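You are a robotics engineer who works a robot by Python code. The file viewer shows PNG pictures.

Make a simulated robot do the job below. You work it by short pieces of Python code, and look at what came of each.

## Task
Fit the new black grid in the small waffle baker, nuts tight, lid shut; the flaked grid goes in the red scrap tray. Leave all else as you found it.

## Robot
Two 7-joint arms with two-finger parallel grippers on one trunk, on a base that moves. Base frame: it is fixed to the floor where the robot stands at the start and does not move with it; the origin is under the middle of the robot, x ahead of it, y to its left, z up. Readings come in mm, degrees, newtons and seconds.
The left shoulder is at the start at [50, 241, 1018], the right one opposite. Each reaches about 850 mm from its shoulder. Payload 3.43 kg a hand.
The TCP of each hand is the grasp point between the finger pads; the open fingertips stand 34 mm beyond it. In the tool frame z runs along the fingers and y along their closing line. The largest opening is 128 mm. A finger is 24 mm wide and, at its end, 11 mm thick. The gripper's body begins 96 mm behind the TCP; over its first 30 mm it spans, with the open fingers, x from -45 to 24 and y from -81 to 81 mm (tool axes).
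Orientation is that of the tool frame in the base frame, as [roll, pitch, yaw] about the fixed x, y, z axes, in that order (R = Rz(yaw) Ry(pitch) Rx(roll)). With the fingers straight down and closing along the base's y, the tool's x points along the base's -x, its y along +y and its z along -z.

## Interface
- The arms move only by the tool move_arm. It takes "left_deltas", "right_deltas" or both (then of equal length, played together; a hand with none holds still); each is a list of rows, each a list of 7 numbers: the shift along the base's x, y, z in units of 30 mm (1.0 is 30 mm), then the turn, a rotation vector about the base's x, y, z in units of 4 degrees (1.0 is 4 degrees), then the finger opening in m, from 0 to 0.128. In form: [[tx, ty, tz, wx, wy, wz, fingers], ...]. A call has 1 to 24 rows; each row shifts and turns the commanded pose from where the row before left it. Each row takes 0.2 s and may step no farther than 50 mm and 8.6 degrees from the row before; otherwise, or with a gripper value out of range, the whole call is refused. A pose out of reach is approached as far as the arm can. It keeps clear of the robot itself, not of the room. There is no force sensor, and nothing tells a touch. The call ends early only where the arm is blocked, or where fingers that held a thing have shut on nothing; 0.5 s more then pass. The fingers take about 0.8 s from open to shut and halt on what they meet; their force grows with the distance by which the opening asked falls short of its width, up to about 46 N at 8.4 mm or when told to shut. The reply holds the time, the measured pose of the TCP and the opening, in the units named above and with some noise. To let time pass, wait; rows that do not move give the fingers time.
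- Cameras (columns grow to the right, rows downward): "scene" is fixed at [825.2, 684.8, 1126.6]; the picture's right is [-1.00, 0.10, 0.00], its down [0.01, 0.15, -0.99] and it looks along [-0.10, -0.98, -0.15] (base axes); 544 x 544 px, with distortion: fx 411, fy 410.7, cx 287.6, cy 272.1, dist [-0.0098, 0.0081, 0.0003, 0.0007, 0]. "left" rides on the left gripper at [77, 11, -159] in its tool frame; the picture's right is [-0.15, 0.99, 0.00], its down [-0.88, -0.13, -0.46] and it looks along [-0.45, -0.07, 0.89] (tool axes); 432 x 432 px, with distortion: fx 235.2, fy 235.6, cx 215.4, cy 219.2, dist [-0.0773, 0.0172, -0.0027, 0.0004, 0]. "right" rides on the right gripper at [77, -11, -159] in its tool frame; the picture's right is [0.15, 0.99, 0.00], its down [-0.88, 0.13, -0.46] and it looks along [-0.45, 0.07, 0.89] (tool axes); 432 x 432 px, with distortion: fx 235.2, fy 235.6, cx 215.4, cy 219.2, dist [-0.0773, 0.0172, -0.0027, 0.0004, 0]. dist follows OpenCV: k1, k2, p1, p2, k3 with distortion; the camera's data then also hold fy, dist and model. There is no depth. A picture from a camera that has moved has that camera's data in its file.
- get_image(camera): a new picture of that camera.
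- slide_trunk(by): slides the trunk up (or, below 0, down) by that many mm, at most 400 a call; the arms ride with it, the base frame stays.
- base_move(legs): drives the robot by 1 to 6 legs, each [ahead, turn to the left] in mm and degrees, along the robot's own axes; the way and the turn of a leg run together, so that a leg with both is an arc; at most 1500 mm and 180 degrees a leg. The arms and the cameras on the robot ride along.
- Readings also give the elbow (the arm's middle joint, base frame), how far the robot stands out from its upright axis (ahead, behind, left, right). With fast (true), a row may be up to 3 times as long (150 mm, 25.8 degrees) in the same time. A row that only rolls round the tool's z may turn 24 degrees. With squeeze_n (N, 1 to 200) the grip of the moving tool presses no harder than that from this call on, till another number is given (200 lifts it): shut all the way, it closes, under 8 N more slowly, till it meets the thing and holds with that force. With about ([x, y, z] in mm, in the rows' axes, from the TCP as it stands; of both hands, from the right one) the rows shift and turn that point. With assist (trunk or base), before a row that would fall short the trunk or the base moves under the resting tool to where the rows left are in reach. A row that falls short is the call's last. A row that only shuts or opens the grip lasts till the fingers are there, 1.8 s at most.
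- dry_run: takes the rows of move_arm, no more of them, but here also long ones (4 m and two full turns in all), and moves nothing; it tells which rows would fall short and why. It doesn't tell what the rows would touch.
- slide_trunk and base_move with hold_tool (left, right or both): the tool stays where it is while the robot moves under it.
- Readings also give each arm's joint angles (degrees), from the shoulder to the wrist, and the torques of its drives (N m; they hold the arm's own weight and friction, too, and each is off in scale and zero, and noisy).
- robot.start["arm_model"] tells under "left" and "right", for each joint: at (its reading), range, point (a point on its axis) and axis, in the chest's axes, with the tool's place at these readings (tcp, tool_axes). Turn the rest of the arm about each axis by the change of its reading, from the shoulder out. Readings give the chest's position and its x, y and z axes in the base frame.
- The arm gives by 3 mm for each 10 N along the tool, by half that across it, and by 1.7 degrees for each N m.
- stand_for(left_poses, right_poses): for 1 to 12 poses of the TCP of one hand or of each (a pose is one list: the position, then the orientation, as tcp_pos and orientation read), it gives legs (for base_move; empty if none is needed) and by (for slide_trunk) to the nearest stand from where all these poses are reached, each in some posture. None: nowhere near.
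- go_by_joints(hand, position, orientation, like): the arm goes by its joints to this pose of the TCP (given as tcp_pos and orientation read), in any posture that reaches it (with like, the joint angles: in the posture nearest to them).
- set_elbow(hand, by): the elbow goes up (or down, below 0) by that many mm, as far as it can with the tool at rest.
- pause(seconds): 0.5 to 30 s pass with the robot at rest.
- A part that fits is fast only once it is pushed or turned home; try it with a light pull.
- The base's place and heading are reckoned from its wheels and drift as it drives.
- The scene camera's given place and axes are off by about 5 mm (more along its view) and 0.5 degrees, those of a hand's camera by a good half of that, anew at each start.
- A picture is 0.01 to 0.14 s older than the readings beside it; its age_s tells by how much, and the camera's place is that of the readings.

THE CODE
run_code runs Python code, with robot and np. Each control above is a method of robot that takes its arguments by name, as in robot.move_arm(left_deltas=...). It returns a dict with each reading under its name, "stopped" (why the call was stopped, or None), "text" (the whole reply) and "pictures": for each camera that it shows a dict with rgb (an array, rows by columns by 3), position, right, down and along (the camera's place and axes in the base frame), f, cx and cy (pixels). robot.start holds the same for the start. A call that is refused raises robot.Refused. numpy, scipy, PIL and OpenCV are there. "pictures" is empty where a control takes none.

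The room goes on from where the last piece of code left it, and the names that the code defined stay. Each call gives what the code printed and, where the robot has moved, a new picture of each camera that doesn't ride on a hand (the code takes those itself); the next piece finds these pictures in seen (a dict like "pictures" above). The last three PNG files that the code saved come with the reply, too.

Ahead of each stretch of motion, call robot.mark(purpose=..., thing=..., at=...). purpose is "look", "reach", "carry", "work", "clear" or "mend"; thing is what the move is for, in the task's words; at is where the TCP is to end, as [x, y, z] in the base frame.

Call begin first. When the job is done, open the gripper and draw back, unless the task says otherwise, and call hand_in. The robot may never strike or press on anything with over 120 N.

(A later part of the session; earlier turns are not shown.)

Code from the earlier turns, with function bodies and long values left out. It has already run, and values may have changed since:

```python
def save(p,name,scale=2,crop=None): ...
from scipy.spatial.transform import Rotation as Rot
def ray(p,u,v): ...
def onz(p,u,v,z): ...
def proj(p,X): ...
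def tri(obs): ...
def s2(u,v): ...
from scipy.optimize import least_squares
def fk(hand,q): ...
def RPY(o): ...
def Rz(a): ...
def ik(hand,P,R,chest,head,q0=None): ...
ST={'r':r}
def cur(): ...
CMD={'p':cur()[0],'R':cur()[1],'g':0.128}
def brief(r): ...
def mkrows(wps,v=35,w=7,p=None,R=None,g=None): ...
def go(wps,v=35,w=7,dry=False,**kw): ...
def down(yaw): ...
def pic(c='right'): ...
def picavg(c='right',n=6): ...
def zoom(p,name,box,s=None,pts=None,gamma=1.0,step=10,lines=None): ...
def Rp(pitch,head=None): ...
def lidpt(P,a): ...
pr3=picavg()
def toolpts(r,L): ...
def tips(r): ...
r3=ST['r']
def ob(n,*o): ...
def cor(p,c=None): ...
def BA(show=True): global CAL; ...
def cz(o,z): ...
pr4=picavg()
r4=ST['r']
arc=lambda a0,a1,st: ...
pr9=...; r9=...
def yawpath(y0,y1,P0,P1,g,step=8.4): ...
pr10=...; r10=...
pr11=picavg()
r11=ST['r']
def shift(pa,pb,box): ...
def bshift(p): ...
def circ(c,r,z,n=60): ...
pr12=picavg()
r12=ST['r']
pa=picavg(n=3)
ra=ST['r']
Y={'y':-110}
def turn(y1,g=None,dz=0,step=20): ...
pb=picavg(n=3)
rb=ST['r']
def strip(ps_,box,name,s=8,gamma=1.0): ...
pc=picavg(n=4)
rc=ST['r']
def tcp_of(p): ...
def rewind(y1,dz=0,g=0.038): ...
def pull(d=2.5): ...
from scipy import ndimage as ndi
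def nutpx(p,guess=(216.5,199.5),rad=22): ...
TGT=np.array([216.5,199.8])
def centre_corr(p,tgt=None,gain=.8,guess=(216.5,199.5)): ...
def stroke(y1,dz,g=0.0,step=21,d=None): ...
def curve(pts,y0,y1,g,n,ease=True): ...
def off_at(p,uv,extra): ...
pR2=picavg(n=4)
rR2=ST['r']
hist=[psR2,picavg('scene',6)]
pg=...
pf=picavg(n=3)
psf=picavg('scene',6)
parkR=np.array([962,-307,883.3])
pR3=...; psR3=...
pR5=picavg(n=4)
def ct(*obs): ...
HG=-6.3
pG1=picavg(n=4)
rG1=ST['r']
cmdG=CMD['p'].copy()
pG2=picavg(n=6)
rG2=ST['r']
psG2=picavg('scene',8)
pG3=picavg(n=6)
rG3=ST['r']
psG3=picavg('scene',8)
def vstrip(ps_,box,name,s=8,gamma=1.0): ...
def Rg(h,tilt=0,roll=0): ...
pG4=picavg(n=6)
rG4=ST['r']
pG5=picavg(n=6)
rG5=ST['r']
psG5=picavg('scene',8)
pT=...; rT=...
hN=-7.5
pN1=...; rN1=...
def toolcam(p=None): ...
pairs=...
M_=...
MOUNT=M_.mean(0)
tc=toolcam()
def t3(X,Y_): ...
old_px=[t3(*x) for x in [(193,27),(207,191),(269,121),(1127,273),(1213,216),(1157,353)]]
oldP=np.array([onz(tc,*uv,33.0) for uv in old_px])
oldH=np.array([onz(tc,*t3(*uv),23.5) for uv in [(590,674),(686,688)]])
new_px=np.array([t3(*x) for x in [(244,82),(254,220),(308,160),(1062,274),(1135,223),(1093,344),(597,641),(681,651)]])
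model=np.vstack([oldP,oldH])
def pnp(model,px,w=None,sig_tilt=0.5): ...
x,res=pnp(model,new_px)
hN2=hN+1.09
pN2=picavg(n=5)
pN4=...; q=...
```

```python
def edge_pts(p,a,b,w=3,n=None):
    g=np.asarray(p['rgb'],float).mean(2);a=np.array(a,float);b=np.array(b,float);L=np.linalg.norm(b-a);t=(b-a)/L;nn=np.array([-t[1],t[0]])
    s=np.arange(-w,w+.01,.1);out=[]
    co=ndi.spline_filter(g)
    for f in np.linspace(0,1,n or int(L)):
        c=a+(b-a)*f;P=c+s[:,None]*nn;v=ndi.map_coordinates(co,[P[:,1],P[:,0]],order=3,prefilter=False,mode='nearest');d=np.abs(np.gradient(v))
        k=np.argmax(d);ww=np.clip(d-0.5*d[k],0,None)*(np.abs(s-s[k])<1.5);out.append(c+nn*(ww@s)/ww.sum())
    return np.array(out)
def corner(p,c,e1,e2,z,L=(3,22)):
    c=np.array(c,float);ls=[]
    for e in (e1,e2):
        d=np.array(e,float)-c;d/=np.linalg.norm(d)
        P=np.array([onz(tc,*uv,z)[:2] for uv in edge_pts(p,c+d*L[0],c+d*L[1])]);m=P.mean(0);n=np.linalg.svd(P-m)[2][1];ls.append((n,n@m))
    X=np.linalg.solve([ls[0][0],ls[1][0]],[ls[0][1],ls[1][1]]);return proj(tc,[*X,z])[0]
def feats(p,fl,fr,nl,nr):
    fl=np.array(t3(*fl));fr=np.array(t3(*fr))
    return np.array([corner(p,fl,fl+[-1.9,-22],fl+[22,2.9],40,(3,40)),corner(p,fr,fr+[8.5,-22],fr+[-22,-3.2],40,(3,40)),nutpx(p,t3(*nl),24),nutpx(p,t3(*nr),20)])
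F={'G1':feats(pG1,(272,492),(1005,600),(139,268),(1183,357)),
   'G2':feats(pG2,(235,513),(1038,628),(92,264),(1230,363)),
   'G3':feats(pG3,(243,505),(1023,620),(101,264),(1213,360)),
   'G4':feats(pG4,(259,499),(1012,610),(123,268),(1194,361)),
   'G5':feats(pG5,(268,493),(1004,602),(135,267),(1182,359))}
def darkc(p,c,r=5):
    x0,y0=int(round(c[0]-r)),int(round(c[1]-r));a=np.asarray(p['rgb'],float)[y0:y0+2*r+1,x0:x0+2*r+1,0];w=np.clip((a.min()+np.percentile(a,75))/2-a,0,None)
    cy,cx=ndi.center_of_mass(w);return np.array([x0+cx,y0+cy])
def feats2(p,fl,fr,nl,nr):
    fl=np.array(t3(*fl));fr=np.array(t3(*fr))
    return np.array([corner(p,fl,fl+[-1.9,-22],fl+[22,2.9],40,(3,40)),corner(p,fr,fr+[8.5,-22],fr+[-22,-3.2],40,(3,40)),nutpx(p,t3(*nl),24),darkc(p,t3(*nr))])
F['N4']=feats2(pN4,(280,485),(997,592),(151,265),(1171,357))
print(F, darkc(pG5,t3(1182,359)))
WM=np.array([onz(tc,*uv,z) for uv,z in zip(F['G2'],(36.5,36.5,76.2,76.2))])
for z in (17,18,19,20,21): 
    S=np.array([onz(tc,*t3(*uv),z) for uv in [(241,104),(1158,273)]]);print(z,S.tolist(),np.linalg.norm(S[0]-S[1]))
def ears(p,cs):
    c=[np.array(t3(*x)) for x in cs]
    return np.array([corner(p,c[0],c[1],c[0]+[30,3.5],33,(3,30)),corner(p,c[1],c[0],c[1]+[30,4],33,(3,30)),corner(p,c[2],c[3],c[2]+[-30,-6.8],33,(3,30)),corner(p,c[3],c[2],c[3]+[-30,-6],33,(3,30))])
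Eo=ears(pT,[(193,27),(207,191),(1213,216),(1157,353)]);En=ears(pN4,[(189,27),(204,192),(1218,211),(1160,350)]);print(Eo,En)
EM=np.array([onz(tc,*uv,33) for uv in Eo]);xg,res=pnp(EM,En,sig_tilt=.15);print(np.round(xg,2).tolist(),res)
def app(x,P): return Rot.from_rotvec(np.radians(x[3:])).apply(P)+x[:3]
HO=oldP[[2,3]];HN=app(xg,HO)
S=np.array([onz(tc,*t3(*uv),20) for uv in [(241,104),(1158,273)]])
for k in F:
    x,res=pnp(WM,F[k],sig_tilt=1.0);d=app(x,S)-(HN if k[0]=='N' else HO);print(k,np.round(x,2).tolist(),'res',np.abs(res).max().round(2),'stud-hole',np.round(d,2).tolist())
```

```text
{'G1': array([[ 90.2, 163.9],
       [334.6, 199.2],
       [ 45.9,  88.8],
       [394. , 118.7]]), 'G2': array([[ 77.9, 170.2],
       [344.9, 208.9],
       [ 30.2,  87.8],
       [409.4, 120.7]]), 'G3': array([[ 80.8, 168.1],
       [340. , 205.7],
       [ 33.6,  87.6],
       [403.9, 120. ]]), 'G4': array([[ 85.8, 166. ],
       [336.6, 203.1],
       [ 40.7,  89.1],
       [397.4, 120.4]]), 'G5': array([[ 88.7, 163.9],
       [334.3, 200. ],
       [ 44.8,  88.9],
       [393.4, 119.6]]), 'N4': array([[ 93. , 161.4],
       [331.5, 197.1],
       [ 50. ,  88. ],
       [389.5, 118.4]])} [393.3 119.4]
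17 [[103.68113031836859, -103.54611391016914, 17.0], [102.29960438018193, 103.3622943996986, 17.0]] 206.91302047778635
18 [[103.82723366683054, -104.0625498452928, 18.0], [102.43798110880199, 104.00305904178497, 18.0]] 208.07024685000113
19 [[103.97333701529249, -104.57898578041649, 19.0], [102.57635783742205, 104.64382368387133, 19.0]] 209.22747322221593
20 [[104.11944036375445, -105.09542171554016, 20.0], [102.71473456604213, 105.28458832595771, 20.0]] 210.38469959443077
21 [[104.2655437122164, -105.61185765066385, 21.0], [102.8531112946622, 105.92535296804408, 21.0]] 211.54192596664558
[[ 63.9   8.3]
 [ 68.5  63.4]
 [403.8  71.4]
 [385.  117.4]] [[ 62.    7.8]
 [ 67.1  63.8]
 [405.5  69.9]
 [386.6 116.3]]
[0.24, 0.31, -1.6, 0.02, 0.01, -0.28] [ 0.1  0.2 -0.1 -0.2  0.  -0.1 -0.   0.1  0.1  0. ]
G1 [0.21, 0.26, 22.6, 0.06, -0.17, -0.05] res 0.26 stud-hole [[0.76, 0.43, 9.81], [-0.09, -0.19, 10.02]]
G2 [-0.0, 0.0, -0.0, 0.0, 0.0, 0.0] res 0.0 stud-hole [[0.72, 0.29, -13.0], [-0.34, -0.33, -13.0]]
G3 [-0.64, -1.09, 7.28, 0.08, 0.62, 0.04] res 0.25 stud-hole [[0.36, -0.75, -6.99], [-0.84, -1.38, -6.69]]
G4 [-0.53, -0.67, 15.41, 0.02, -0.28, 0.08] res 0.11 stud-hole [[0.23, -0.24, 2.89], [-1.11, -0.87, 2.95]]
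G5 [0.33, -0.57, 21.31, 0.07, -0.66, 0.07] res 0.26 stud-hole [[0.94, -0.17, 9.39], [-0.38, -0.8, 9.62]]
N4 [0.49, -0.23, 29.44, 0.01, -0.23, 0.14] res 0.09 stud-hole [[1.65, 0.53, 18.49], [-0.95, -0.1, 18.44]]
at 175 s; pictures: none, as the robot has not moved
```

```python
hcur=HG-0.6
go([(CMD['p']+down(HG)@np.array([0.35,-0.8,12.0]),Rg(hcur,0.4),0.0,4)])
def measure_grid(Fprev,dz,x_prev):
    p=picavg(n=8)
    g=(proj(tc,app(x_prev+[0,0,dz,0,0,0],WM))+.5)*3
    f=feats2(p,*g);f=feats2(p,*((f+.5)*3))
    En=ears(p,[(189,27),(204,192),(1218,211),(1160,350)]);xg,_=pnp(EM,En,sig_tilt=.15)
    x,res=pnp(WM,f,sig_tilt=1.0);d=app(x,S)-app(xg,HO);print(np.round(x,2).tolist(),np.round(xg,2).tolist(),'res',np.abs(res).max().round(2),'stud-hole',np.round(d,2).tolist())
    return p,x,d
pN5,xN,dN=measure_grid(None,12,x)
psN5=picavg('scene',8)
zoom(pN5,'a.png',(0,0,432,230),s=3,gamma=.8)
vstrip([psG5,psN5],(105,284,240,348),'c.png',s=9,gamma=.8)
```

```text
t 176.3 pos [891.2, -119.2, 950.0] ori [179.7, -0.4, -6.5] grip 29.3 stopped None
  q [85.8, 81.8, -79.9, 101.8, -89.9, 96.0, 63.0] tau [9.76, 0.98, 7.85, 0.33, -0.35, -0.07, -0.03] chest [291.9, 13.4, 1157.4] cmd [ 893.4 -121.1  949. ]
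[-0.55, 5.9, 36.84, 3.95, 2.11, -0.42] [0.36, 0.71, -1.97, 0.07, -0.04, -0.35] res 3.65 stud-hole [[0.23, 4.39, 14.71], [-0.29, 3.27, 28.97]]
a.png scale 3
at 176 s; pictures: scene, a.png, c.png
```

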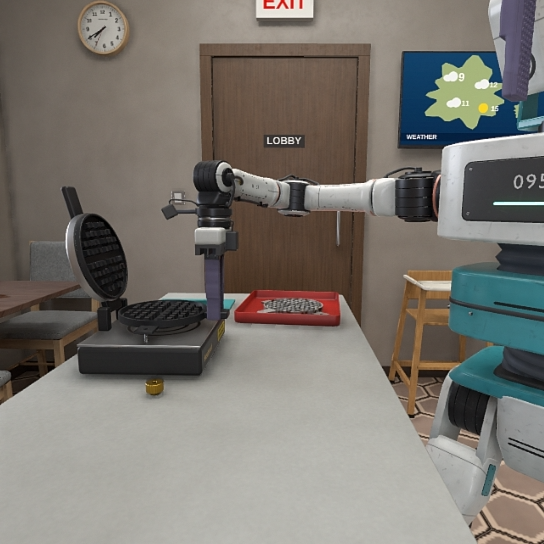

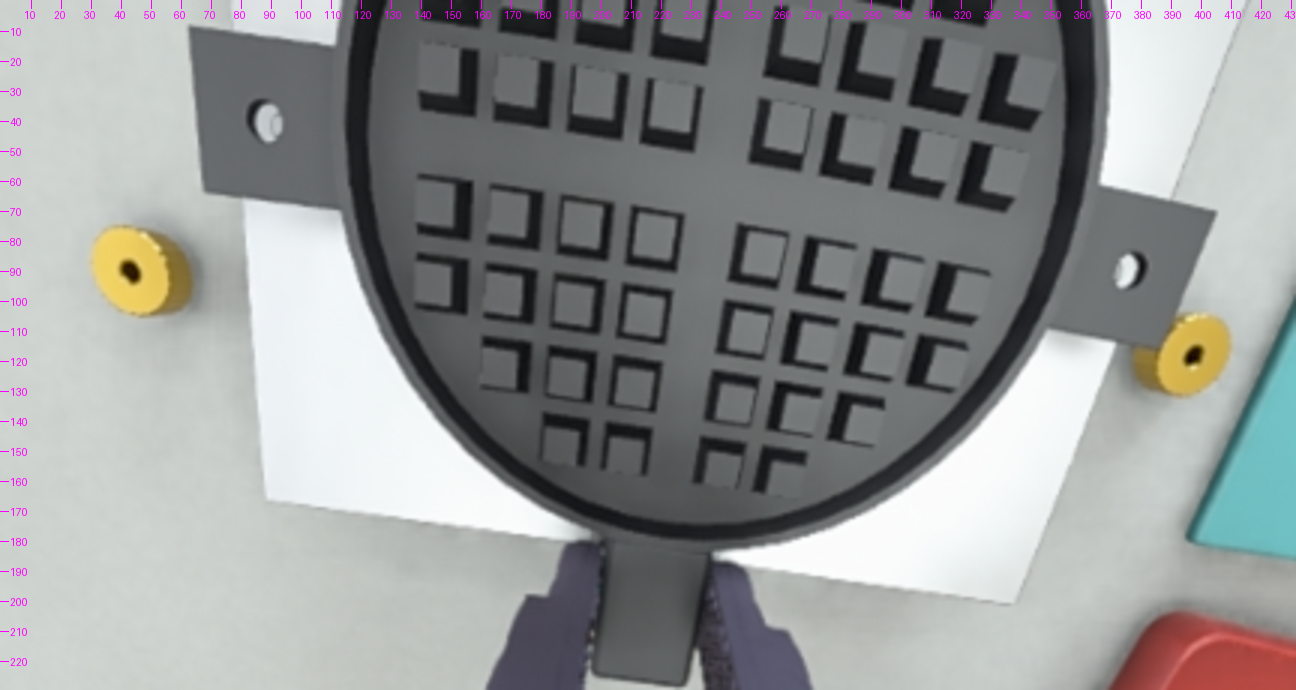

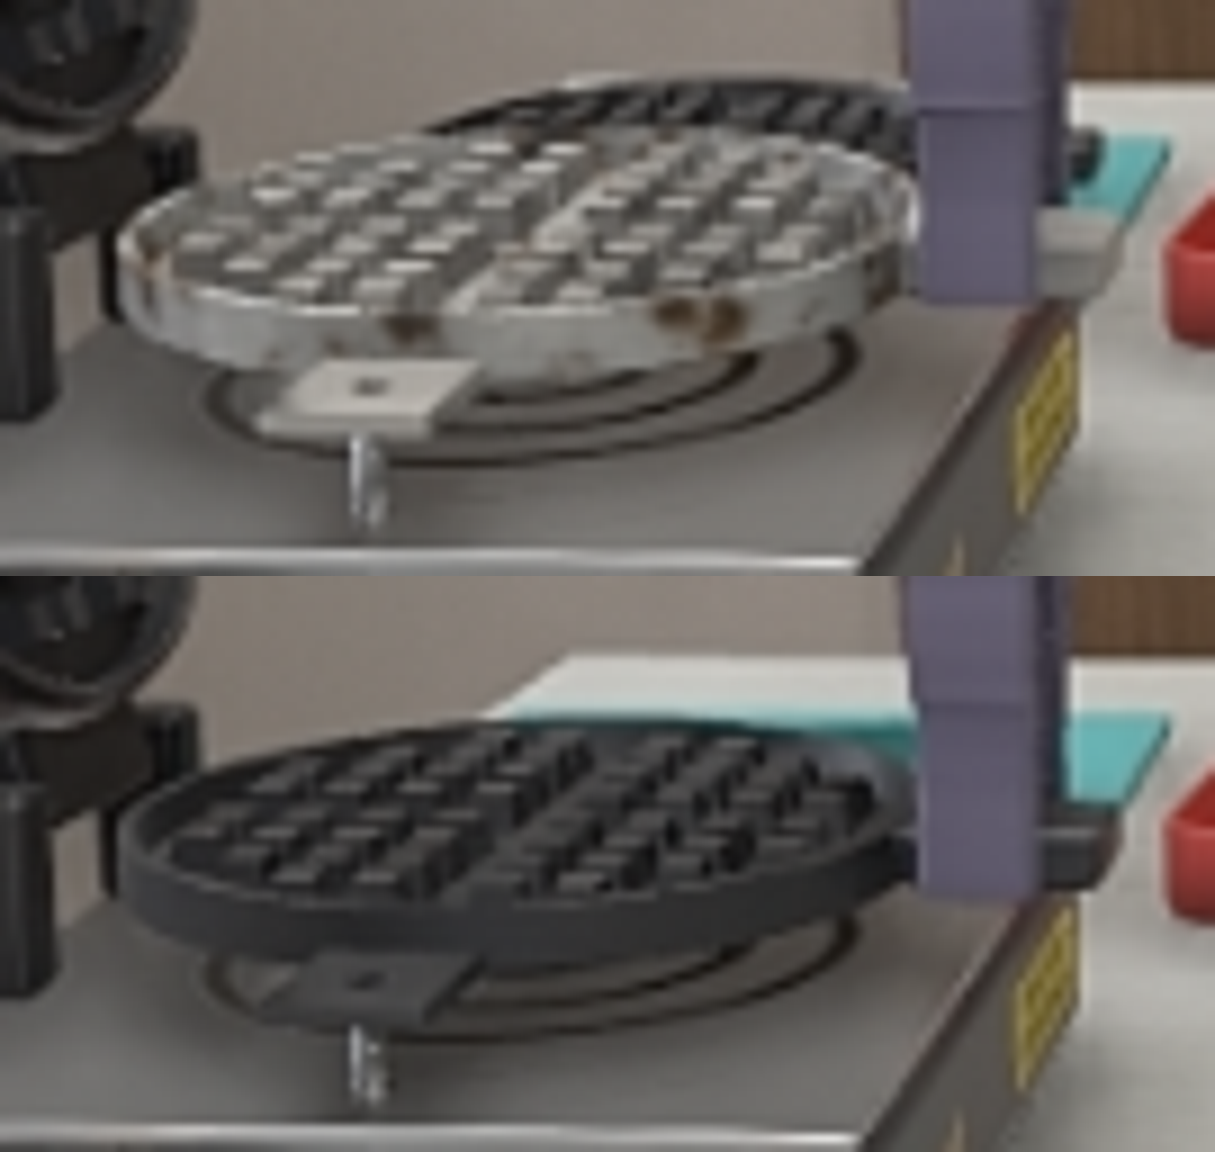

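```python
pN5,xN,dN=measure_grid(None,-12,np.array([0,0.6,29.4,0,-.2,-.45]))
```

```text
[0.33, 0.53, 17.53, -0.02, -0.38, -0.39] [0.35, 0.7, -1.97, 0.07, -0.04, -0.35] res 0.15 stud-hole [[0.5, 0.08, 7.27], [-0.39, -0.54, 6.95]]
at 176 s; pictures: none, as the robot has not moved
```

```python
hcur-=0.08
go([(CMD['p']+down(HG)@np.array([0.0,-0.3,9.0]),Rg(hcur,0.35),0.0,2.3)])
pN6,xN,dN=measure_grid(None,-8,xN)
psN6=picavg('scene',8)
zoom(pN6,'a.png',(0,0,432,230),s=3,gamma=.8)
vstrip([psG3,psN6],(105,288,240,350),'c.png',s=9,gamma=.8)
```

```text
t 177.4 pos [892.6, -118.9, 942.6] ori [179.8, -0.3, -6.5] grip 29.3 stopped None
  q [85.0, 81.7, -80.3, 101.5, -90.1, 94.8, 62.9] tau [8.92, 0.94, 7.71, -0.07, -0.38, -0.13, -0.05] chest [291.9, 13.4, 1157.4] cmd [ 893.4 -120.8  940. ]
[-0.77, 1.57, 9.79, 0.03, -0.18, -0.5] [0.28, 0.31, -1.52, 0.03, 0.01, -0.28] res 0.23 stud-hole [[-0.8, 1.17, -1.34], [-1.07, 0.55, -1.35]]
a.png scale 3
at 177 s; pictures: scene, a.png, c.png
```

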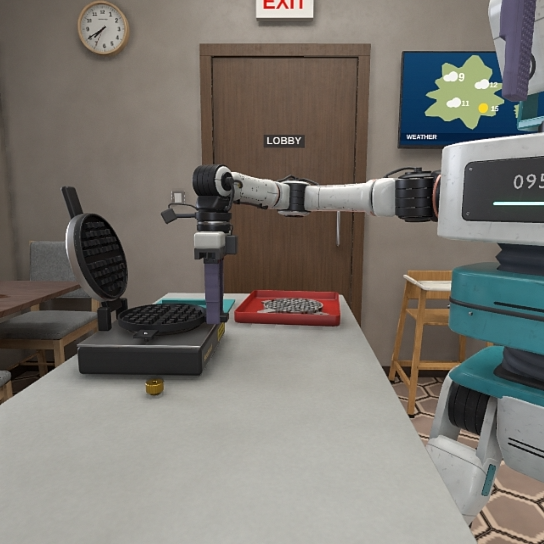

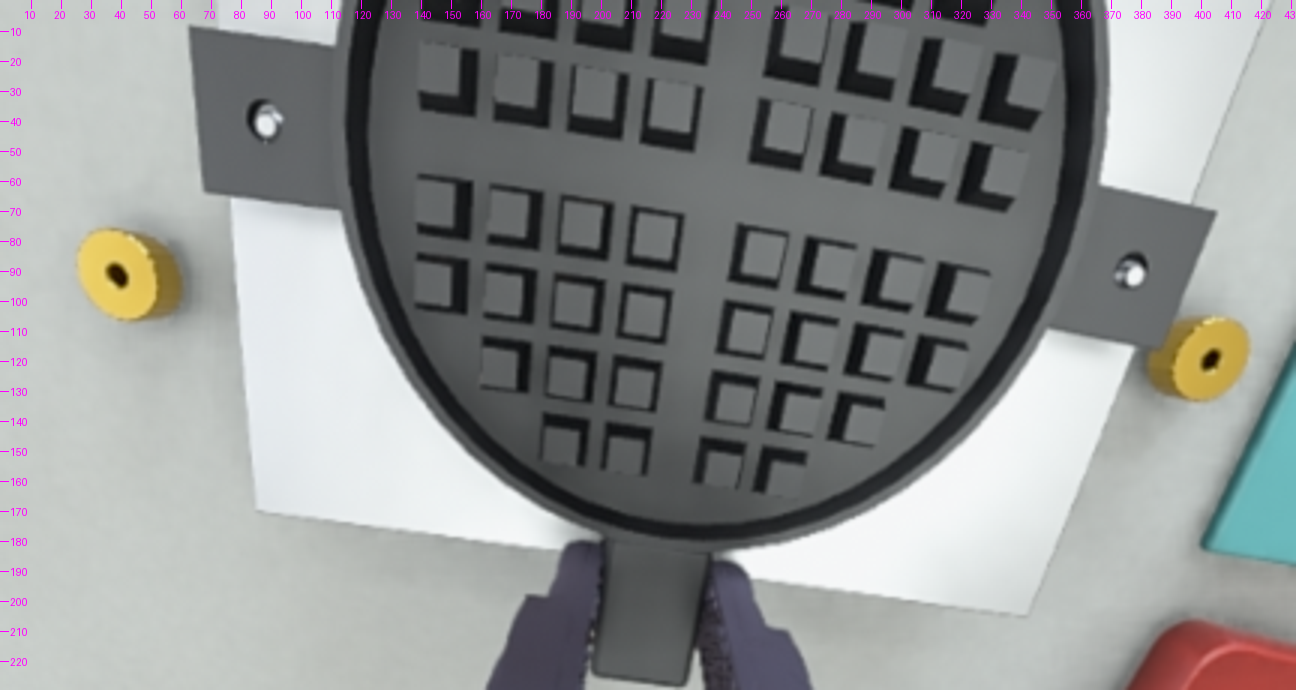

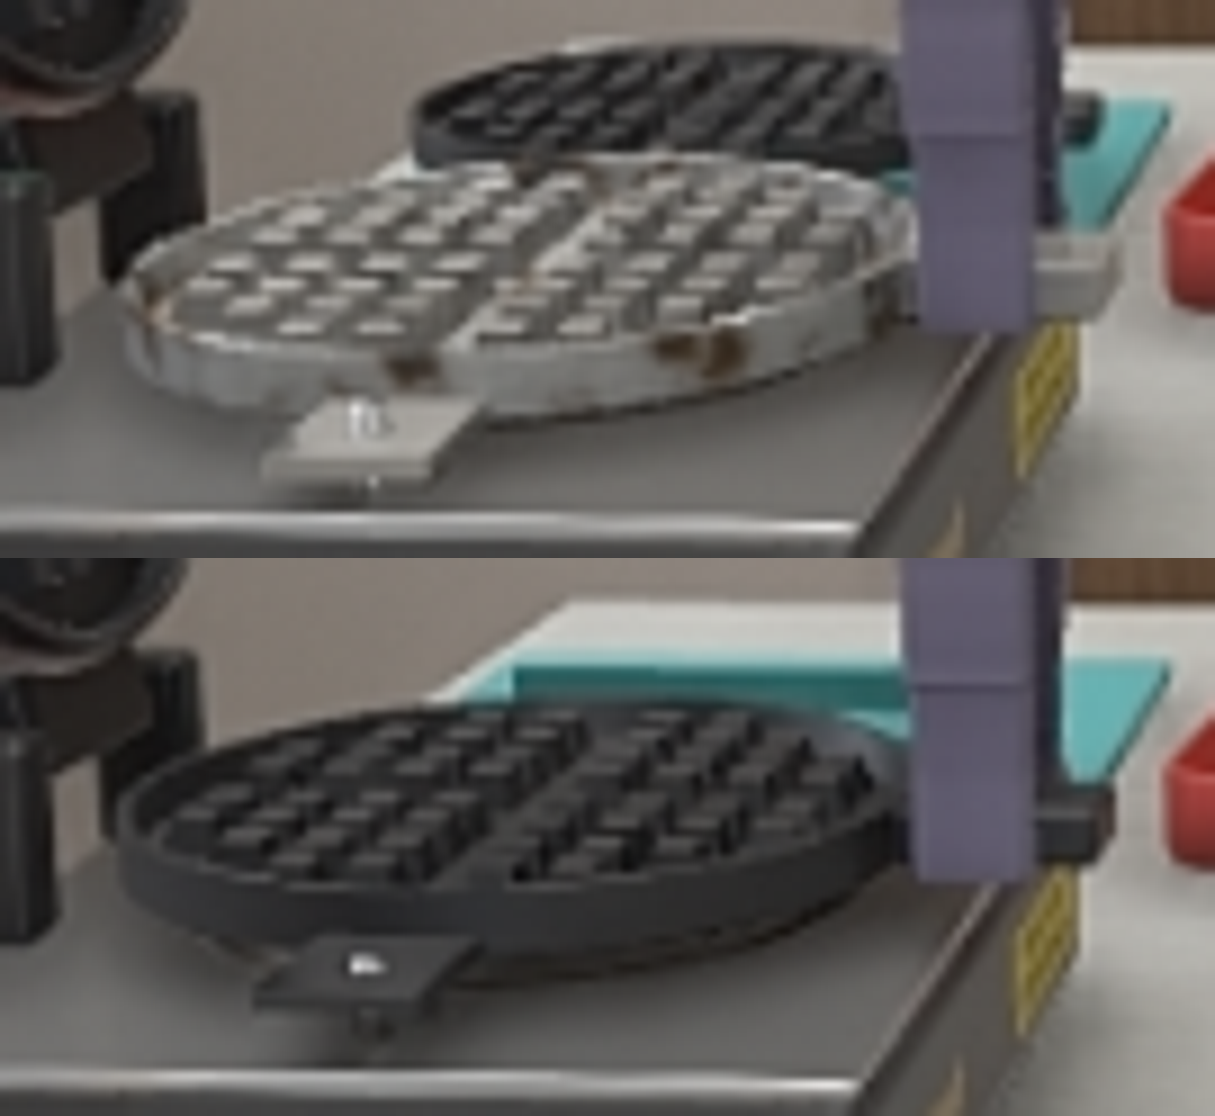

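```python
go([(CMD['p']+down(HG)@np.array([-0.7,0.7,11.5]),Rg(hcur,-0.1),0.0,2.9)])
pN7,xN,dN=measure_grid(None,-10.5,xN)
if dN[:,2].mean()<-10.5:
    robot.mark(purpose='clear',thing='new black grid',at=[893,-121,965])
    go([(None,None,0.046)])
pN8=picavg(n=6);psN8=picavg('scene',8);print(bshift(psN8))
zoom(pN8,'a.png',(0,0,432,230),s=3,gamma=.8)
vstrip([psG2,psN8],(105,288,240,350),'c.png',s=9,gamma=.8)
```

```text
t 178.5 pos [889.8, -119.3, 932.4] ori [179.9, -0.2, -6.4] grip 29.3 stopped None
  q [83.7, 82.1, -80.9, 101.8, -90.5, 92.9, 62.8] tau [7.63, 1.93, 6.41, -0.05, -0.3, -0.08, -0.07] chest [291.3, 13.4, 1157.5] cmd [ 892.7 -121.4  928.5]
[0.27, 0.18, -0.8, -0.18, -0.13, -0.44] [0.14, 0.17, -1.53, 0.01, 0.02, -0.23] res 0.07 stud-hole [[0.4, -0.0, -11.66], [0.11, -0.62, -12.36]]
t 179.1 pos [890.2, -119.1, 932.4] ori [-179.9, 0.2, -6.4] grip 45.7 stopped None
  q [83.6, 81.9, -80.8, 101.2, -90.1, 93.1, 62.4] tau [6.05, 1.74, 5.12, 0.1, -0.3, -0.02, -0.01] chest [291.1, 13.4, 1157.4] cmd [ 892.7 -121.4  928.5]
([-0.03, -0.02], [-0.05, 0.09])
a.png scale 3
at 179 s; pictures: scene, a.png, c.png
```

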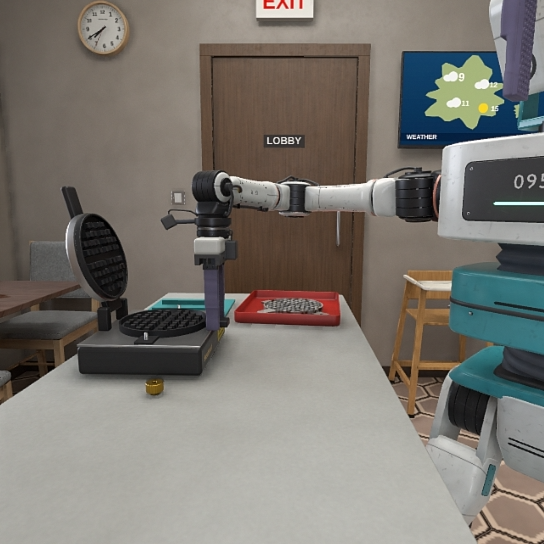

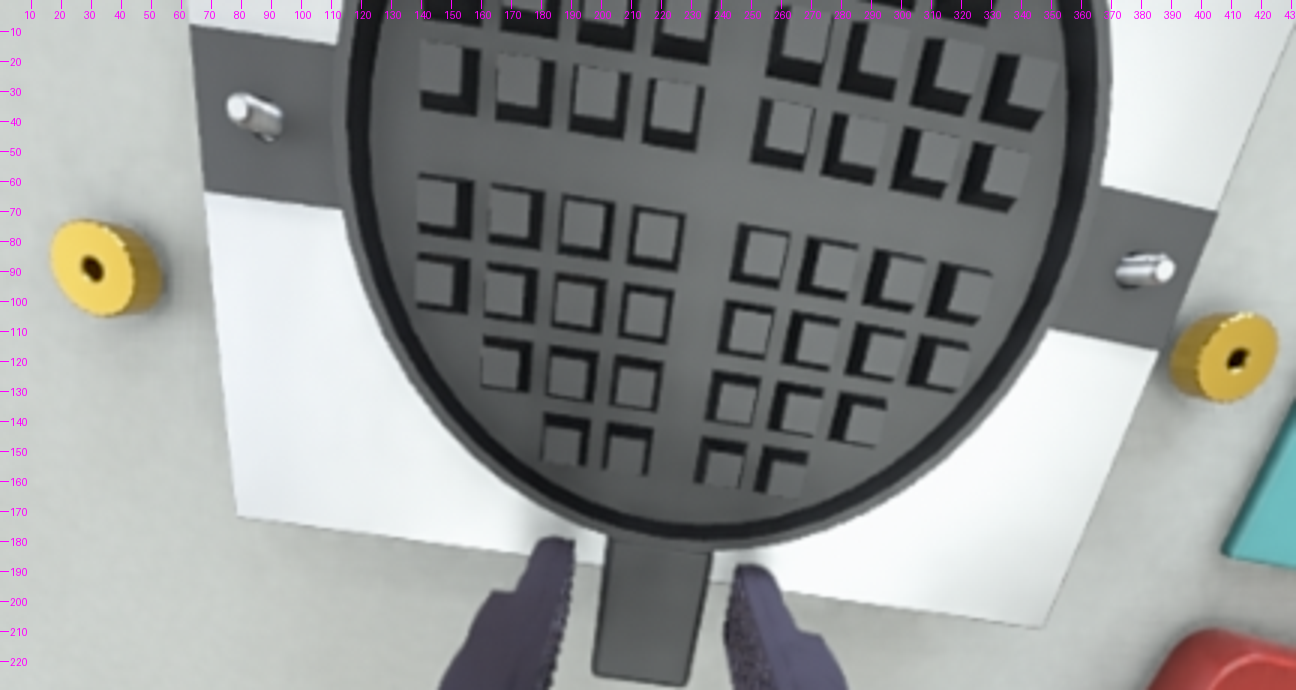

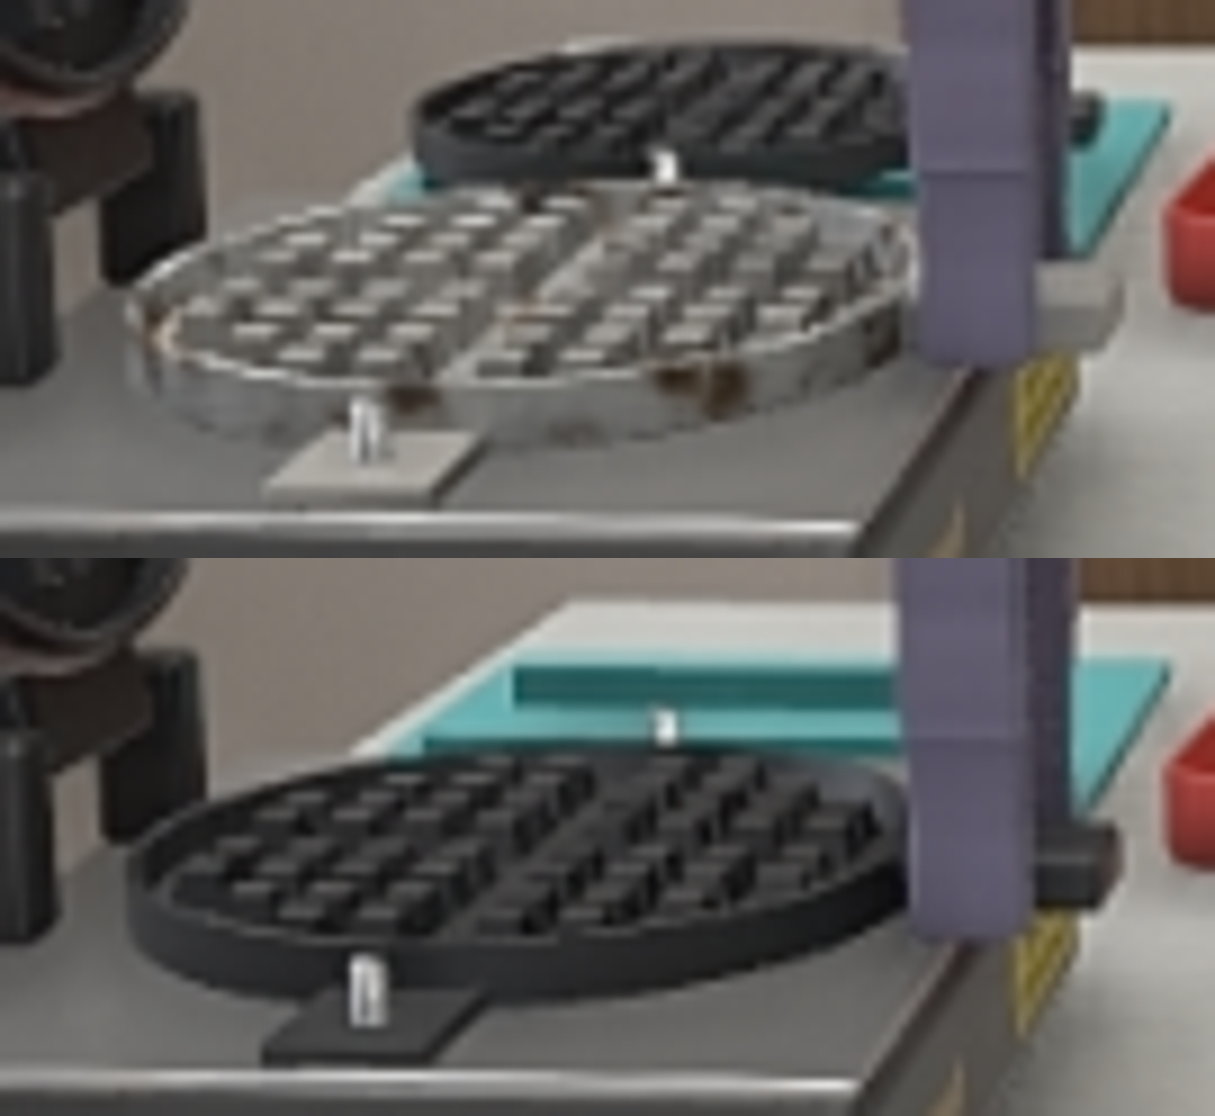

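```python
pRef_R=pf
P0=CMD['p'].copy()
go([(P0+[0,0,8],down(HG),0.046,8),(P0+[0,0,24],None,0.046,16)])
w=curve([P0+[4,-12,42],(925,-230,980),(958,-300,955),(962,-307,925),(962,-307,901)],HG,180,0.042,14)
t=robot.dry_run(right_deltas=mkrows(w+[(parkR,None,None,50)])[0])['text'];print(t)
if 'short' not in t:
    robot.mark(purpose='reach',thing='right nut',at=list(parkR))
    go(w,fast=True);Y['y']=180
    p=picavg(n=4);uv=nutpx(p,(217,192));d=off_at(p,uv,18);print(uv,d);save(p,'r.png',2)
    if np.linalg.norm(d)<5:
        go([(CMD['p']+d+[0,0,-18.4],None,0.038,7)])
        p=picavg(n=4);print(nutpx(p));strip([pR5,p],(180,165,250,235),'a.png')
save(pRef_R,'b.png',2)
```

```text
t 179.9 pos [891.6, -120.1, 953.7] ori [-180.0, 0.2, -5.9] grip 45.7 stopped None
  q [85.5, 81.8, -78.8, 101.1, -89.2, 96.8, 61.9] tau [8.03, 0.93, 6.43, -0.16, 0.05, 0.15, -0.01] chest [291.5, 13.4, 1157.3] cmd [ 892.7 -121.4  952.5]
every row is in reach
t 183.1 pos [959.0, -302.7, 902.8] ori [179.8, 0.2, -179.2] grip 41.5 stopped None
  q [74.7, 91.5, -78.6, 75.7, -88.6, 86.0, -159.8] tau [5.4, 4.71, 6.01, 0.11, -0.01, 0.05, 0.0] chest [291.8, 12.7, 1157.3] cmd [ 962. -307.  901.]
[214.4 193.4] [ 1.3 -1.7  0. ]
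t 184.2 pos [961.3, -306.4, 885.6] ori [179.8, 0.2, -179.3] grip 37.2 stopped None
  q [72.8, 91.0, -80.1, 74.4, -87.6, 82.8, -160.7] tau [5.0, 5.2, 5.75, 0.06, 0.0, 0.01, 0.01] chest [291.9, 12.8, 1157.3] cmd [ 963.3 -308.7  882.6]
[218.4 199.7]
at 184 s; pictures: scene, r.png, a.png, b.png
```

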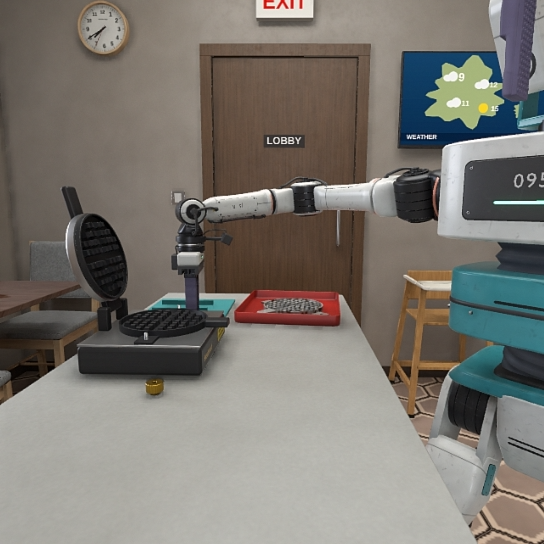

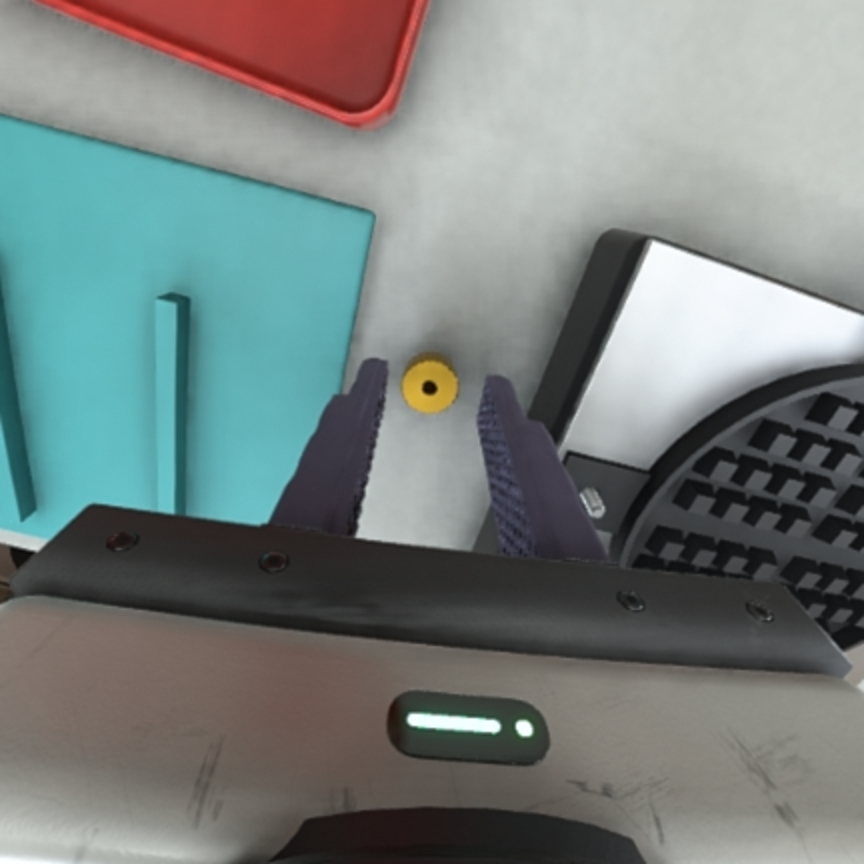

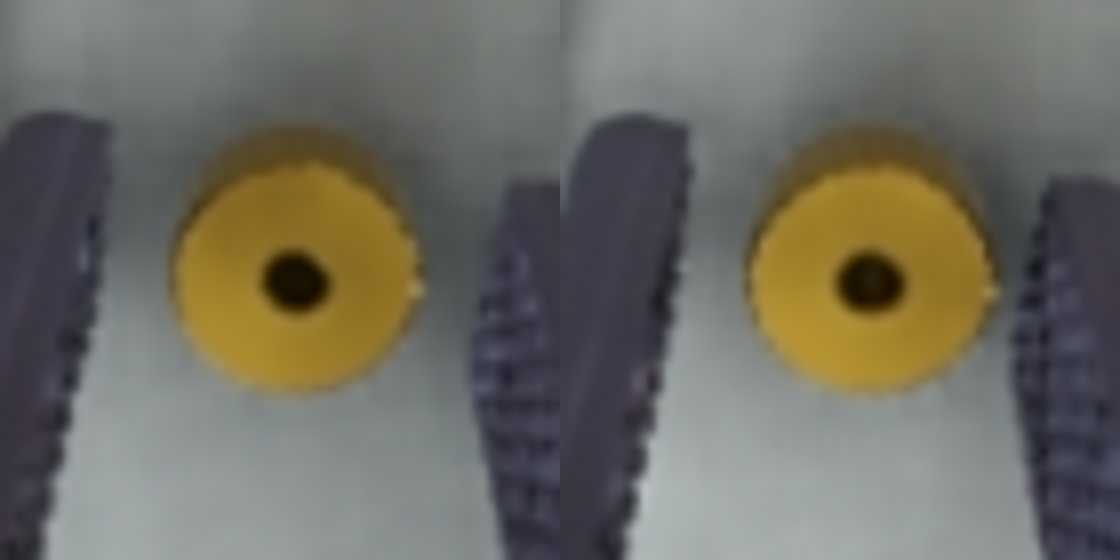

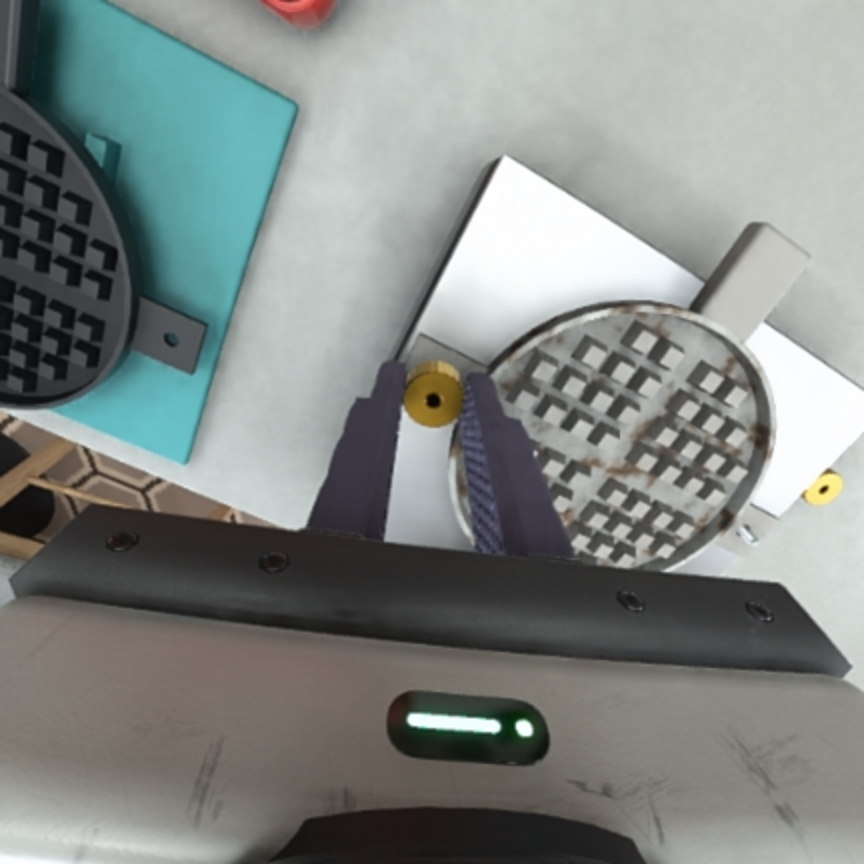

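```python
go([(CMD['p']+centre_corr(p,gain=.7),None,0.035),(None,None,0.0)])
p=picavg(n=3);print(nutpx(p))
def deckframe(p,c,e1,e2,z):
    c=np.array(c,float);ls=[];angs=[]
    for it in range(2):
        ls=[];angs=[]
        for e in (e1,e2):
            d=np.array(e,float);d=d/np.linalg.norm(d)
            uv=edge_pts(p,c+d*4,c+d*70,w=3 if it==0 else 1.6)
            P=np.array([onz(tc,*q,z)[:2] for q in uv]);m=P.mean(0);V=np.linalg.svd(P-m)[2];n=V[1];t=V[0]*np.sign(V[0]@(P[-1]-P[0]));ls.append((n,n@m));angs.append(np.degrees(np.arctan2(t[1],t[0])))
        X=np.linalg.solve([ls[0][0],ls[1][0]],[ls[0][1],ls[1][1]]);c=proj(tc,[*X,z])[0]
    return X,np.array(angs),c
def nut_tool(p): return onz(tc,*nutpx(p),28.5)[:2]
eR1,eR2=(-82,160),(195,128)
XR,aR,cRpx=deckframe(pRef_R,(251.5,77),eR1,eR2,36.5+954.9-931);offR=nut_tool(pRef_R)-XR;print(XR,aR,cRpx,offR)
def stud_err(p,ref,zc):
    X0,a0,off,e1,e2=ref;z=36.5+zc-931
    X,a,c=deckframe(p,proj(tc,[*X0,z])[0],e1,e2,z);da=np.mean((a-a0+180)%360-180)
    e=X+Rz(da)[:2,:2]@off-nut_tool(p);print('corner',X,'ang',np.round(a-a0,2).tolist(),'stud-nut (tool)',np.round(e,2).tolist());return e
REFR=(XR,aR,offR,eR1,eR2)
stud_err(pR3,REFR,972.9)
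if np.linalg.norm(nutpx(p)-TGT)<2:
    robot.mark(purpose='carry',thing='right nut',at=[980,-236,952])
    go(curve([(962.5,-307,915),(964,-302,955),(973,-268,978),(982,-239,974),(982.2,-237,965)],180,192,0.0,12));Y['y']=192
    pA=picavg(n=6);psA=picavg('scene',8);e=stud_err(pA,REFR,965)
    save(pA,'r.png',2);strip([psR3,psA],(160,280,200,320),'c.png',s=14,gamma=.8)
```

```text
nut px [218.4 199.7] off [-0.3  1.6  0. ]
t 184.9 pos [960.7, -305.7, 885.3] ori [179.8, 0.2, -179.3] grip 25.5 stopped None
  q [72.7, 90.9, -80.1, 74.5, -87.7, 82.8, -160.5] tau [5.18, 4.31, 5.74, -0.2, 0.07, 0.1, -0.04] chest [291.9, 12.7, 1157.3] cmd [ 963.1 -307.6  882.6]
[216.6 199.6]
[98.8 14.5] [-161.1  109. ] [251.5  76.5] [-99.8 -14.4]
corner [99.7 15.2] ang [-0.16, -0.03] stud-nut (tool) [0.89, 0.79]
t 187.8 pos [979.1, -236.0, 968.8] ori [179.8, 0.0, -167.6] grip 25.5 stopped None
  q [79.5, 81.6, -68.5, 73.2, -94.6, 100.1, -164.7] tau [7.24, 2.5, 5.92, 0.26, 0.04, 0.03, -0.01] chest [291.9, 12.7, 1157.3] cmd [ 982.2 -237.   965. ]
corner [97.9 14.4] ang [-0.3, 0.01] stud-nut (tool) [-1.04, 0.11]
at 188 s; pictures: scene, r.png, c.png
```

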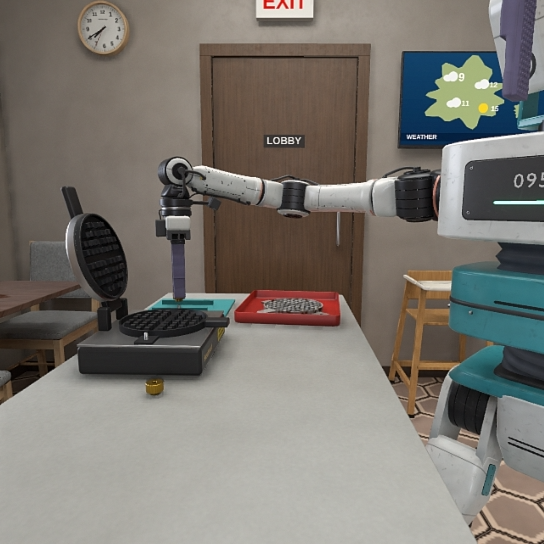

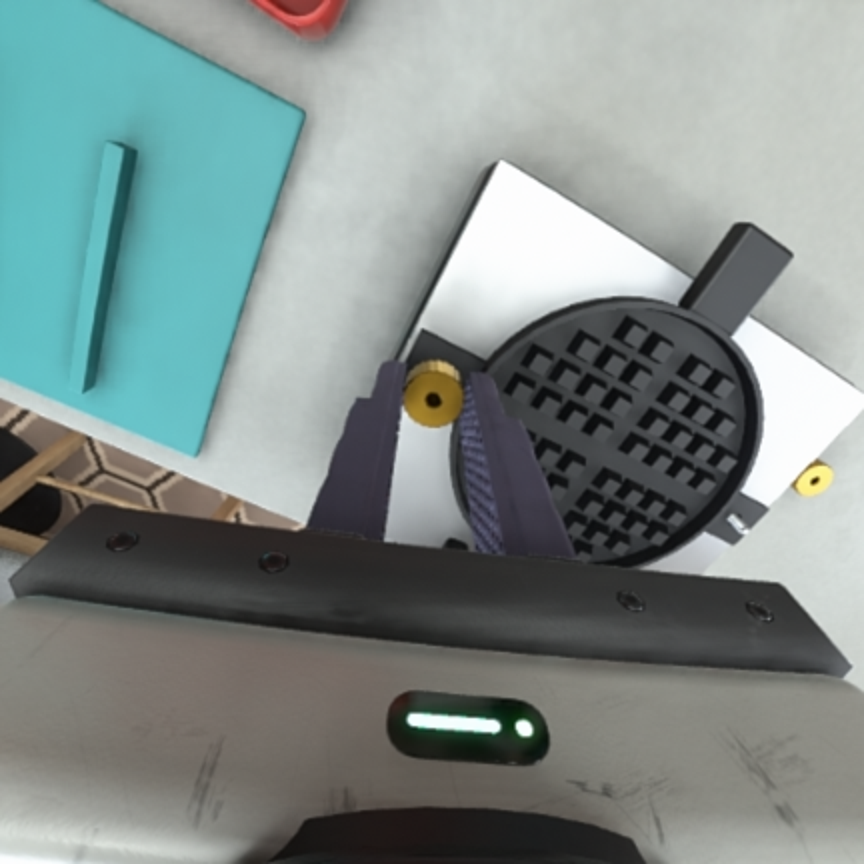

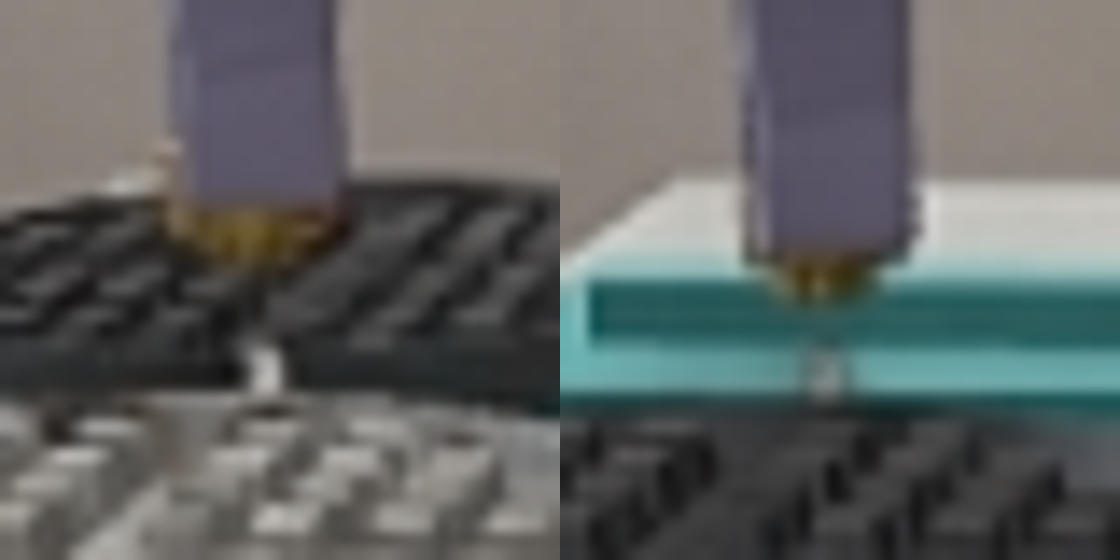

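```python
go([(CMD['p']+down(192)@np.array([e[0]*.8,e[1]*.8,7]),None,0.0,3.5)])
pA=picavg(n=6);psA1=picavg('scene',8);e=stud_err(pA,REFR,958)
go([(CMD['p']+down(192)@np.array([e[0]*.8,e[1]*.8,1.5]),None,0.0,3),(CMD['p']+down(192)@np.array([e[0]*.8,e[1]*.8,6]),None,0.0,2)])
pA=picavg(n=6);psA2=picavg('scene',8);e=stud_err(pA,REFR,952)
print(shift(psA,psA1,(160,215,200,245)),shift(psA1,psA2,(160,215,200,245)))
strip([pRef_R,pA],(180,165,250,235),'a.png')
strip([psA1,psA2,psf],(163,283,195,317),'c.png',s=13,gamma=.8)
```

```text
t 188.8 pos [980.8, -236.3, 961.1] ori [179.9, 0.0, -167.6] grip 25.5 stopped None
  q [78.5, 81.6, -68.9, 73.3, -94.3, 98.8, -164.5] tau [7.43, 3.53, 5.92, 0.65, 0.06, 0.03, -0.04] chest [292.0, 12.7, 1157.3] cmd [ 983.  -236.7  958. ]
corner [98.5 14.2] ang [-0.34, -0.04] stud-nut (tool) [-0.5, -0.06]
t 189.8 pos [982.4, -233.3, 954.9] ori [179.7, -0.2, -167.8] grip 25.5 stopped None
  q [77.9, 81.3, -69.2, 72.7, -94.1, 98.0, -164.8] tau [7.56, 3.22, 5.83, -0.11, -0.54, -0.32, -0.04] chest [291.6, 12.9, 1157.3] cmd [ 983.4 -236.7  952. ]
corner [99.3 13.9] ang [-0.32, -0.13] stud-nut (tool) [0.25, -0.32]
[-0.15, 3.75] [-0.55, 2.5]
at 190 s; pictures: scene, a.png, c.png
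```

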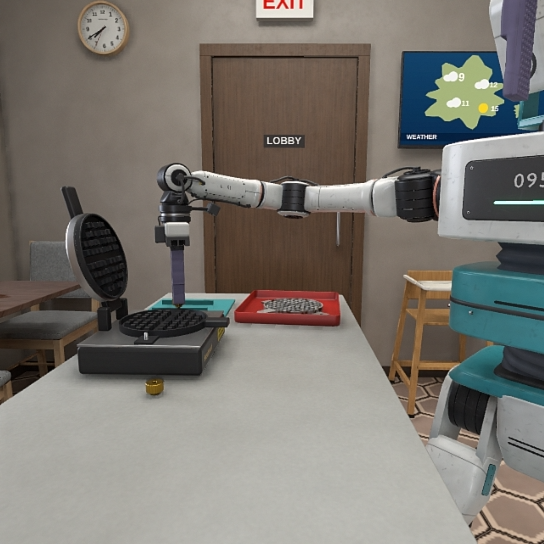

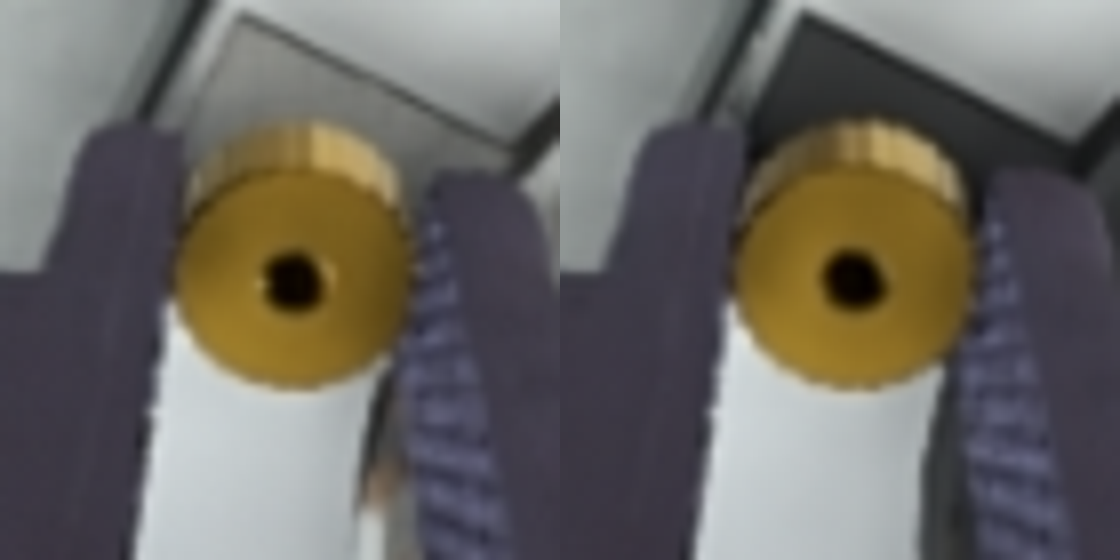

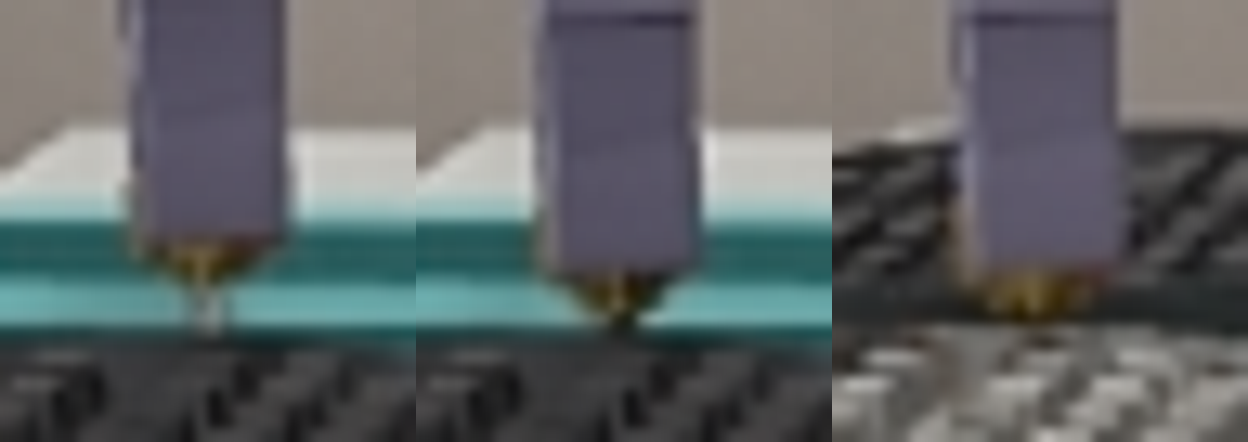

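```python
go([(CMD['p']+[-0.5,-0.3,-5],None,0.0,2.5)])
psA3=picavg('scene',6);print('sank px',shift(psA2,psA3,(160,215,200,245)))
robot.mark(purpose='work',thing='right nut',at=[980,-236,947])
stroke(-132,-0.7,step=17)
pA=picavg(n=4);psA4=picavg('scene',8);print(nutpx(pA),bshift(psA4))
strip([pg,pA],(180,165,250,235),'a.png')
strip([hist[0],hist[4],hist[5],psA4],(163,280,195,317),'c.png',s=10,gamma=.8)
print([shift(h,psA4,(148,215,205,250)) for h in hist])
```

```text
t 190.5 pos [980.0, -233.4, 951.5] ori [180.0, -0.1, -167.7] grip 25.5 stopped None
  q [77.4, 81.5, -69.4, 73.1, -94.0, 97.4, -164.6] tau [5.97, 3.32, 5.11, 0.04, -0.18, -0.49, -0.02] chest [290.9, 12.7, 1157.5] cmd [ 982.9 -237.   947. ]
sank px [0.37, 1.78]
t 195.4 pos [981.3, -234.3, 950.9] ori [180.0, 0.0, -131.7] grip 25.4 stopped None
  q [75.2, 81.5, -66.9, 73.4, -94.5, 97.5, 159.6] tau [6.15, 4.11, 5.18, 0.47, -0.03, 0.2, 0.02] chest [291.5, 13.5, 1158.6] cmd [ 982.9 -237.   946.3]
[216.5 198.9] ([-0.04, -0.03], [-0.04, -0.03])
[[-0.37, -1.47], [-0.05, -1.08], [0.02, -0.78], [0.43, 0.3], [-0.37, 0.1], [-0.75, 0.46]]
at 195 s; pictures: scene, a.png, c.png
```

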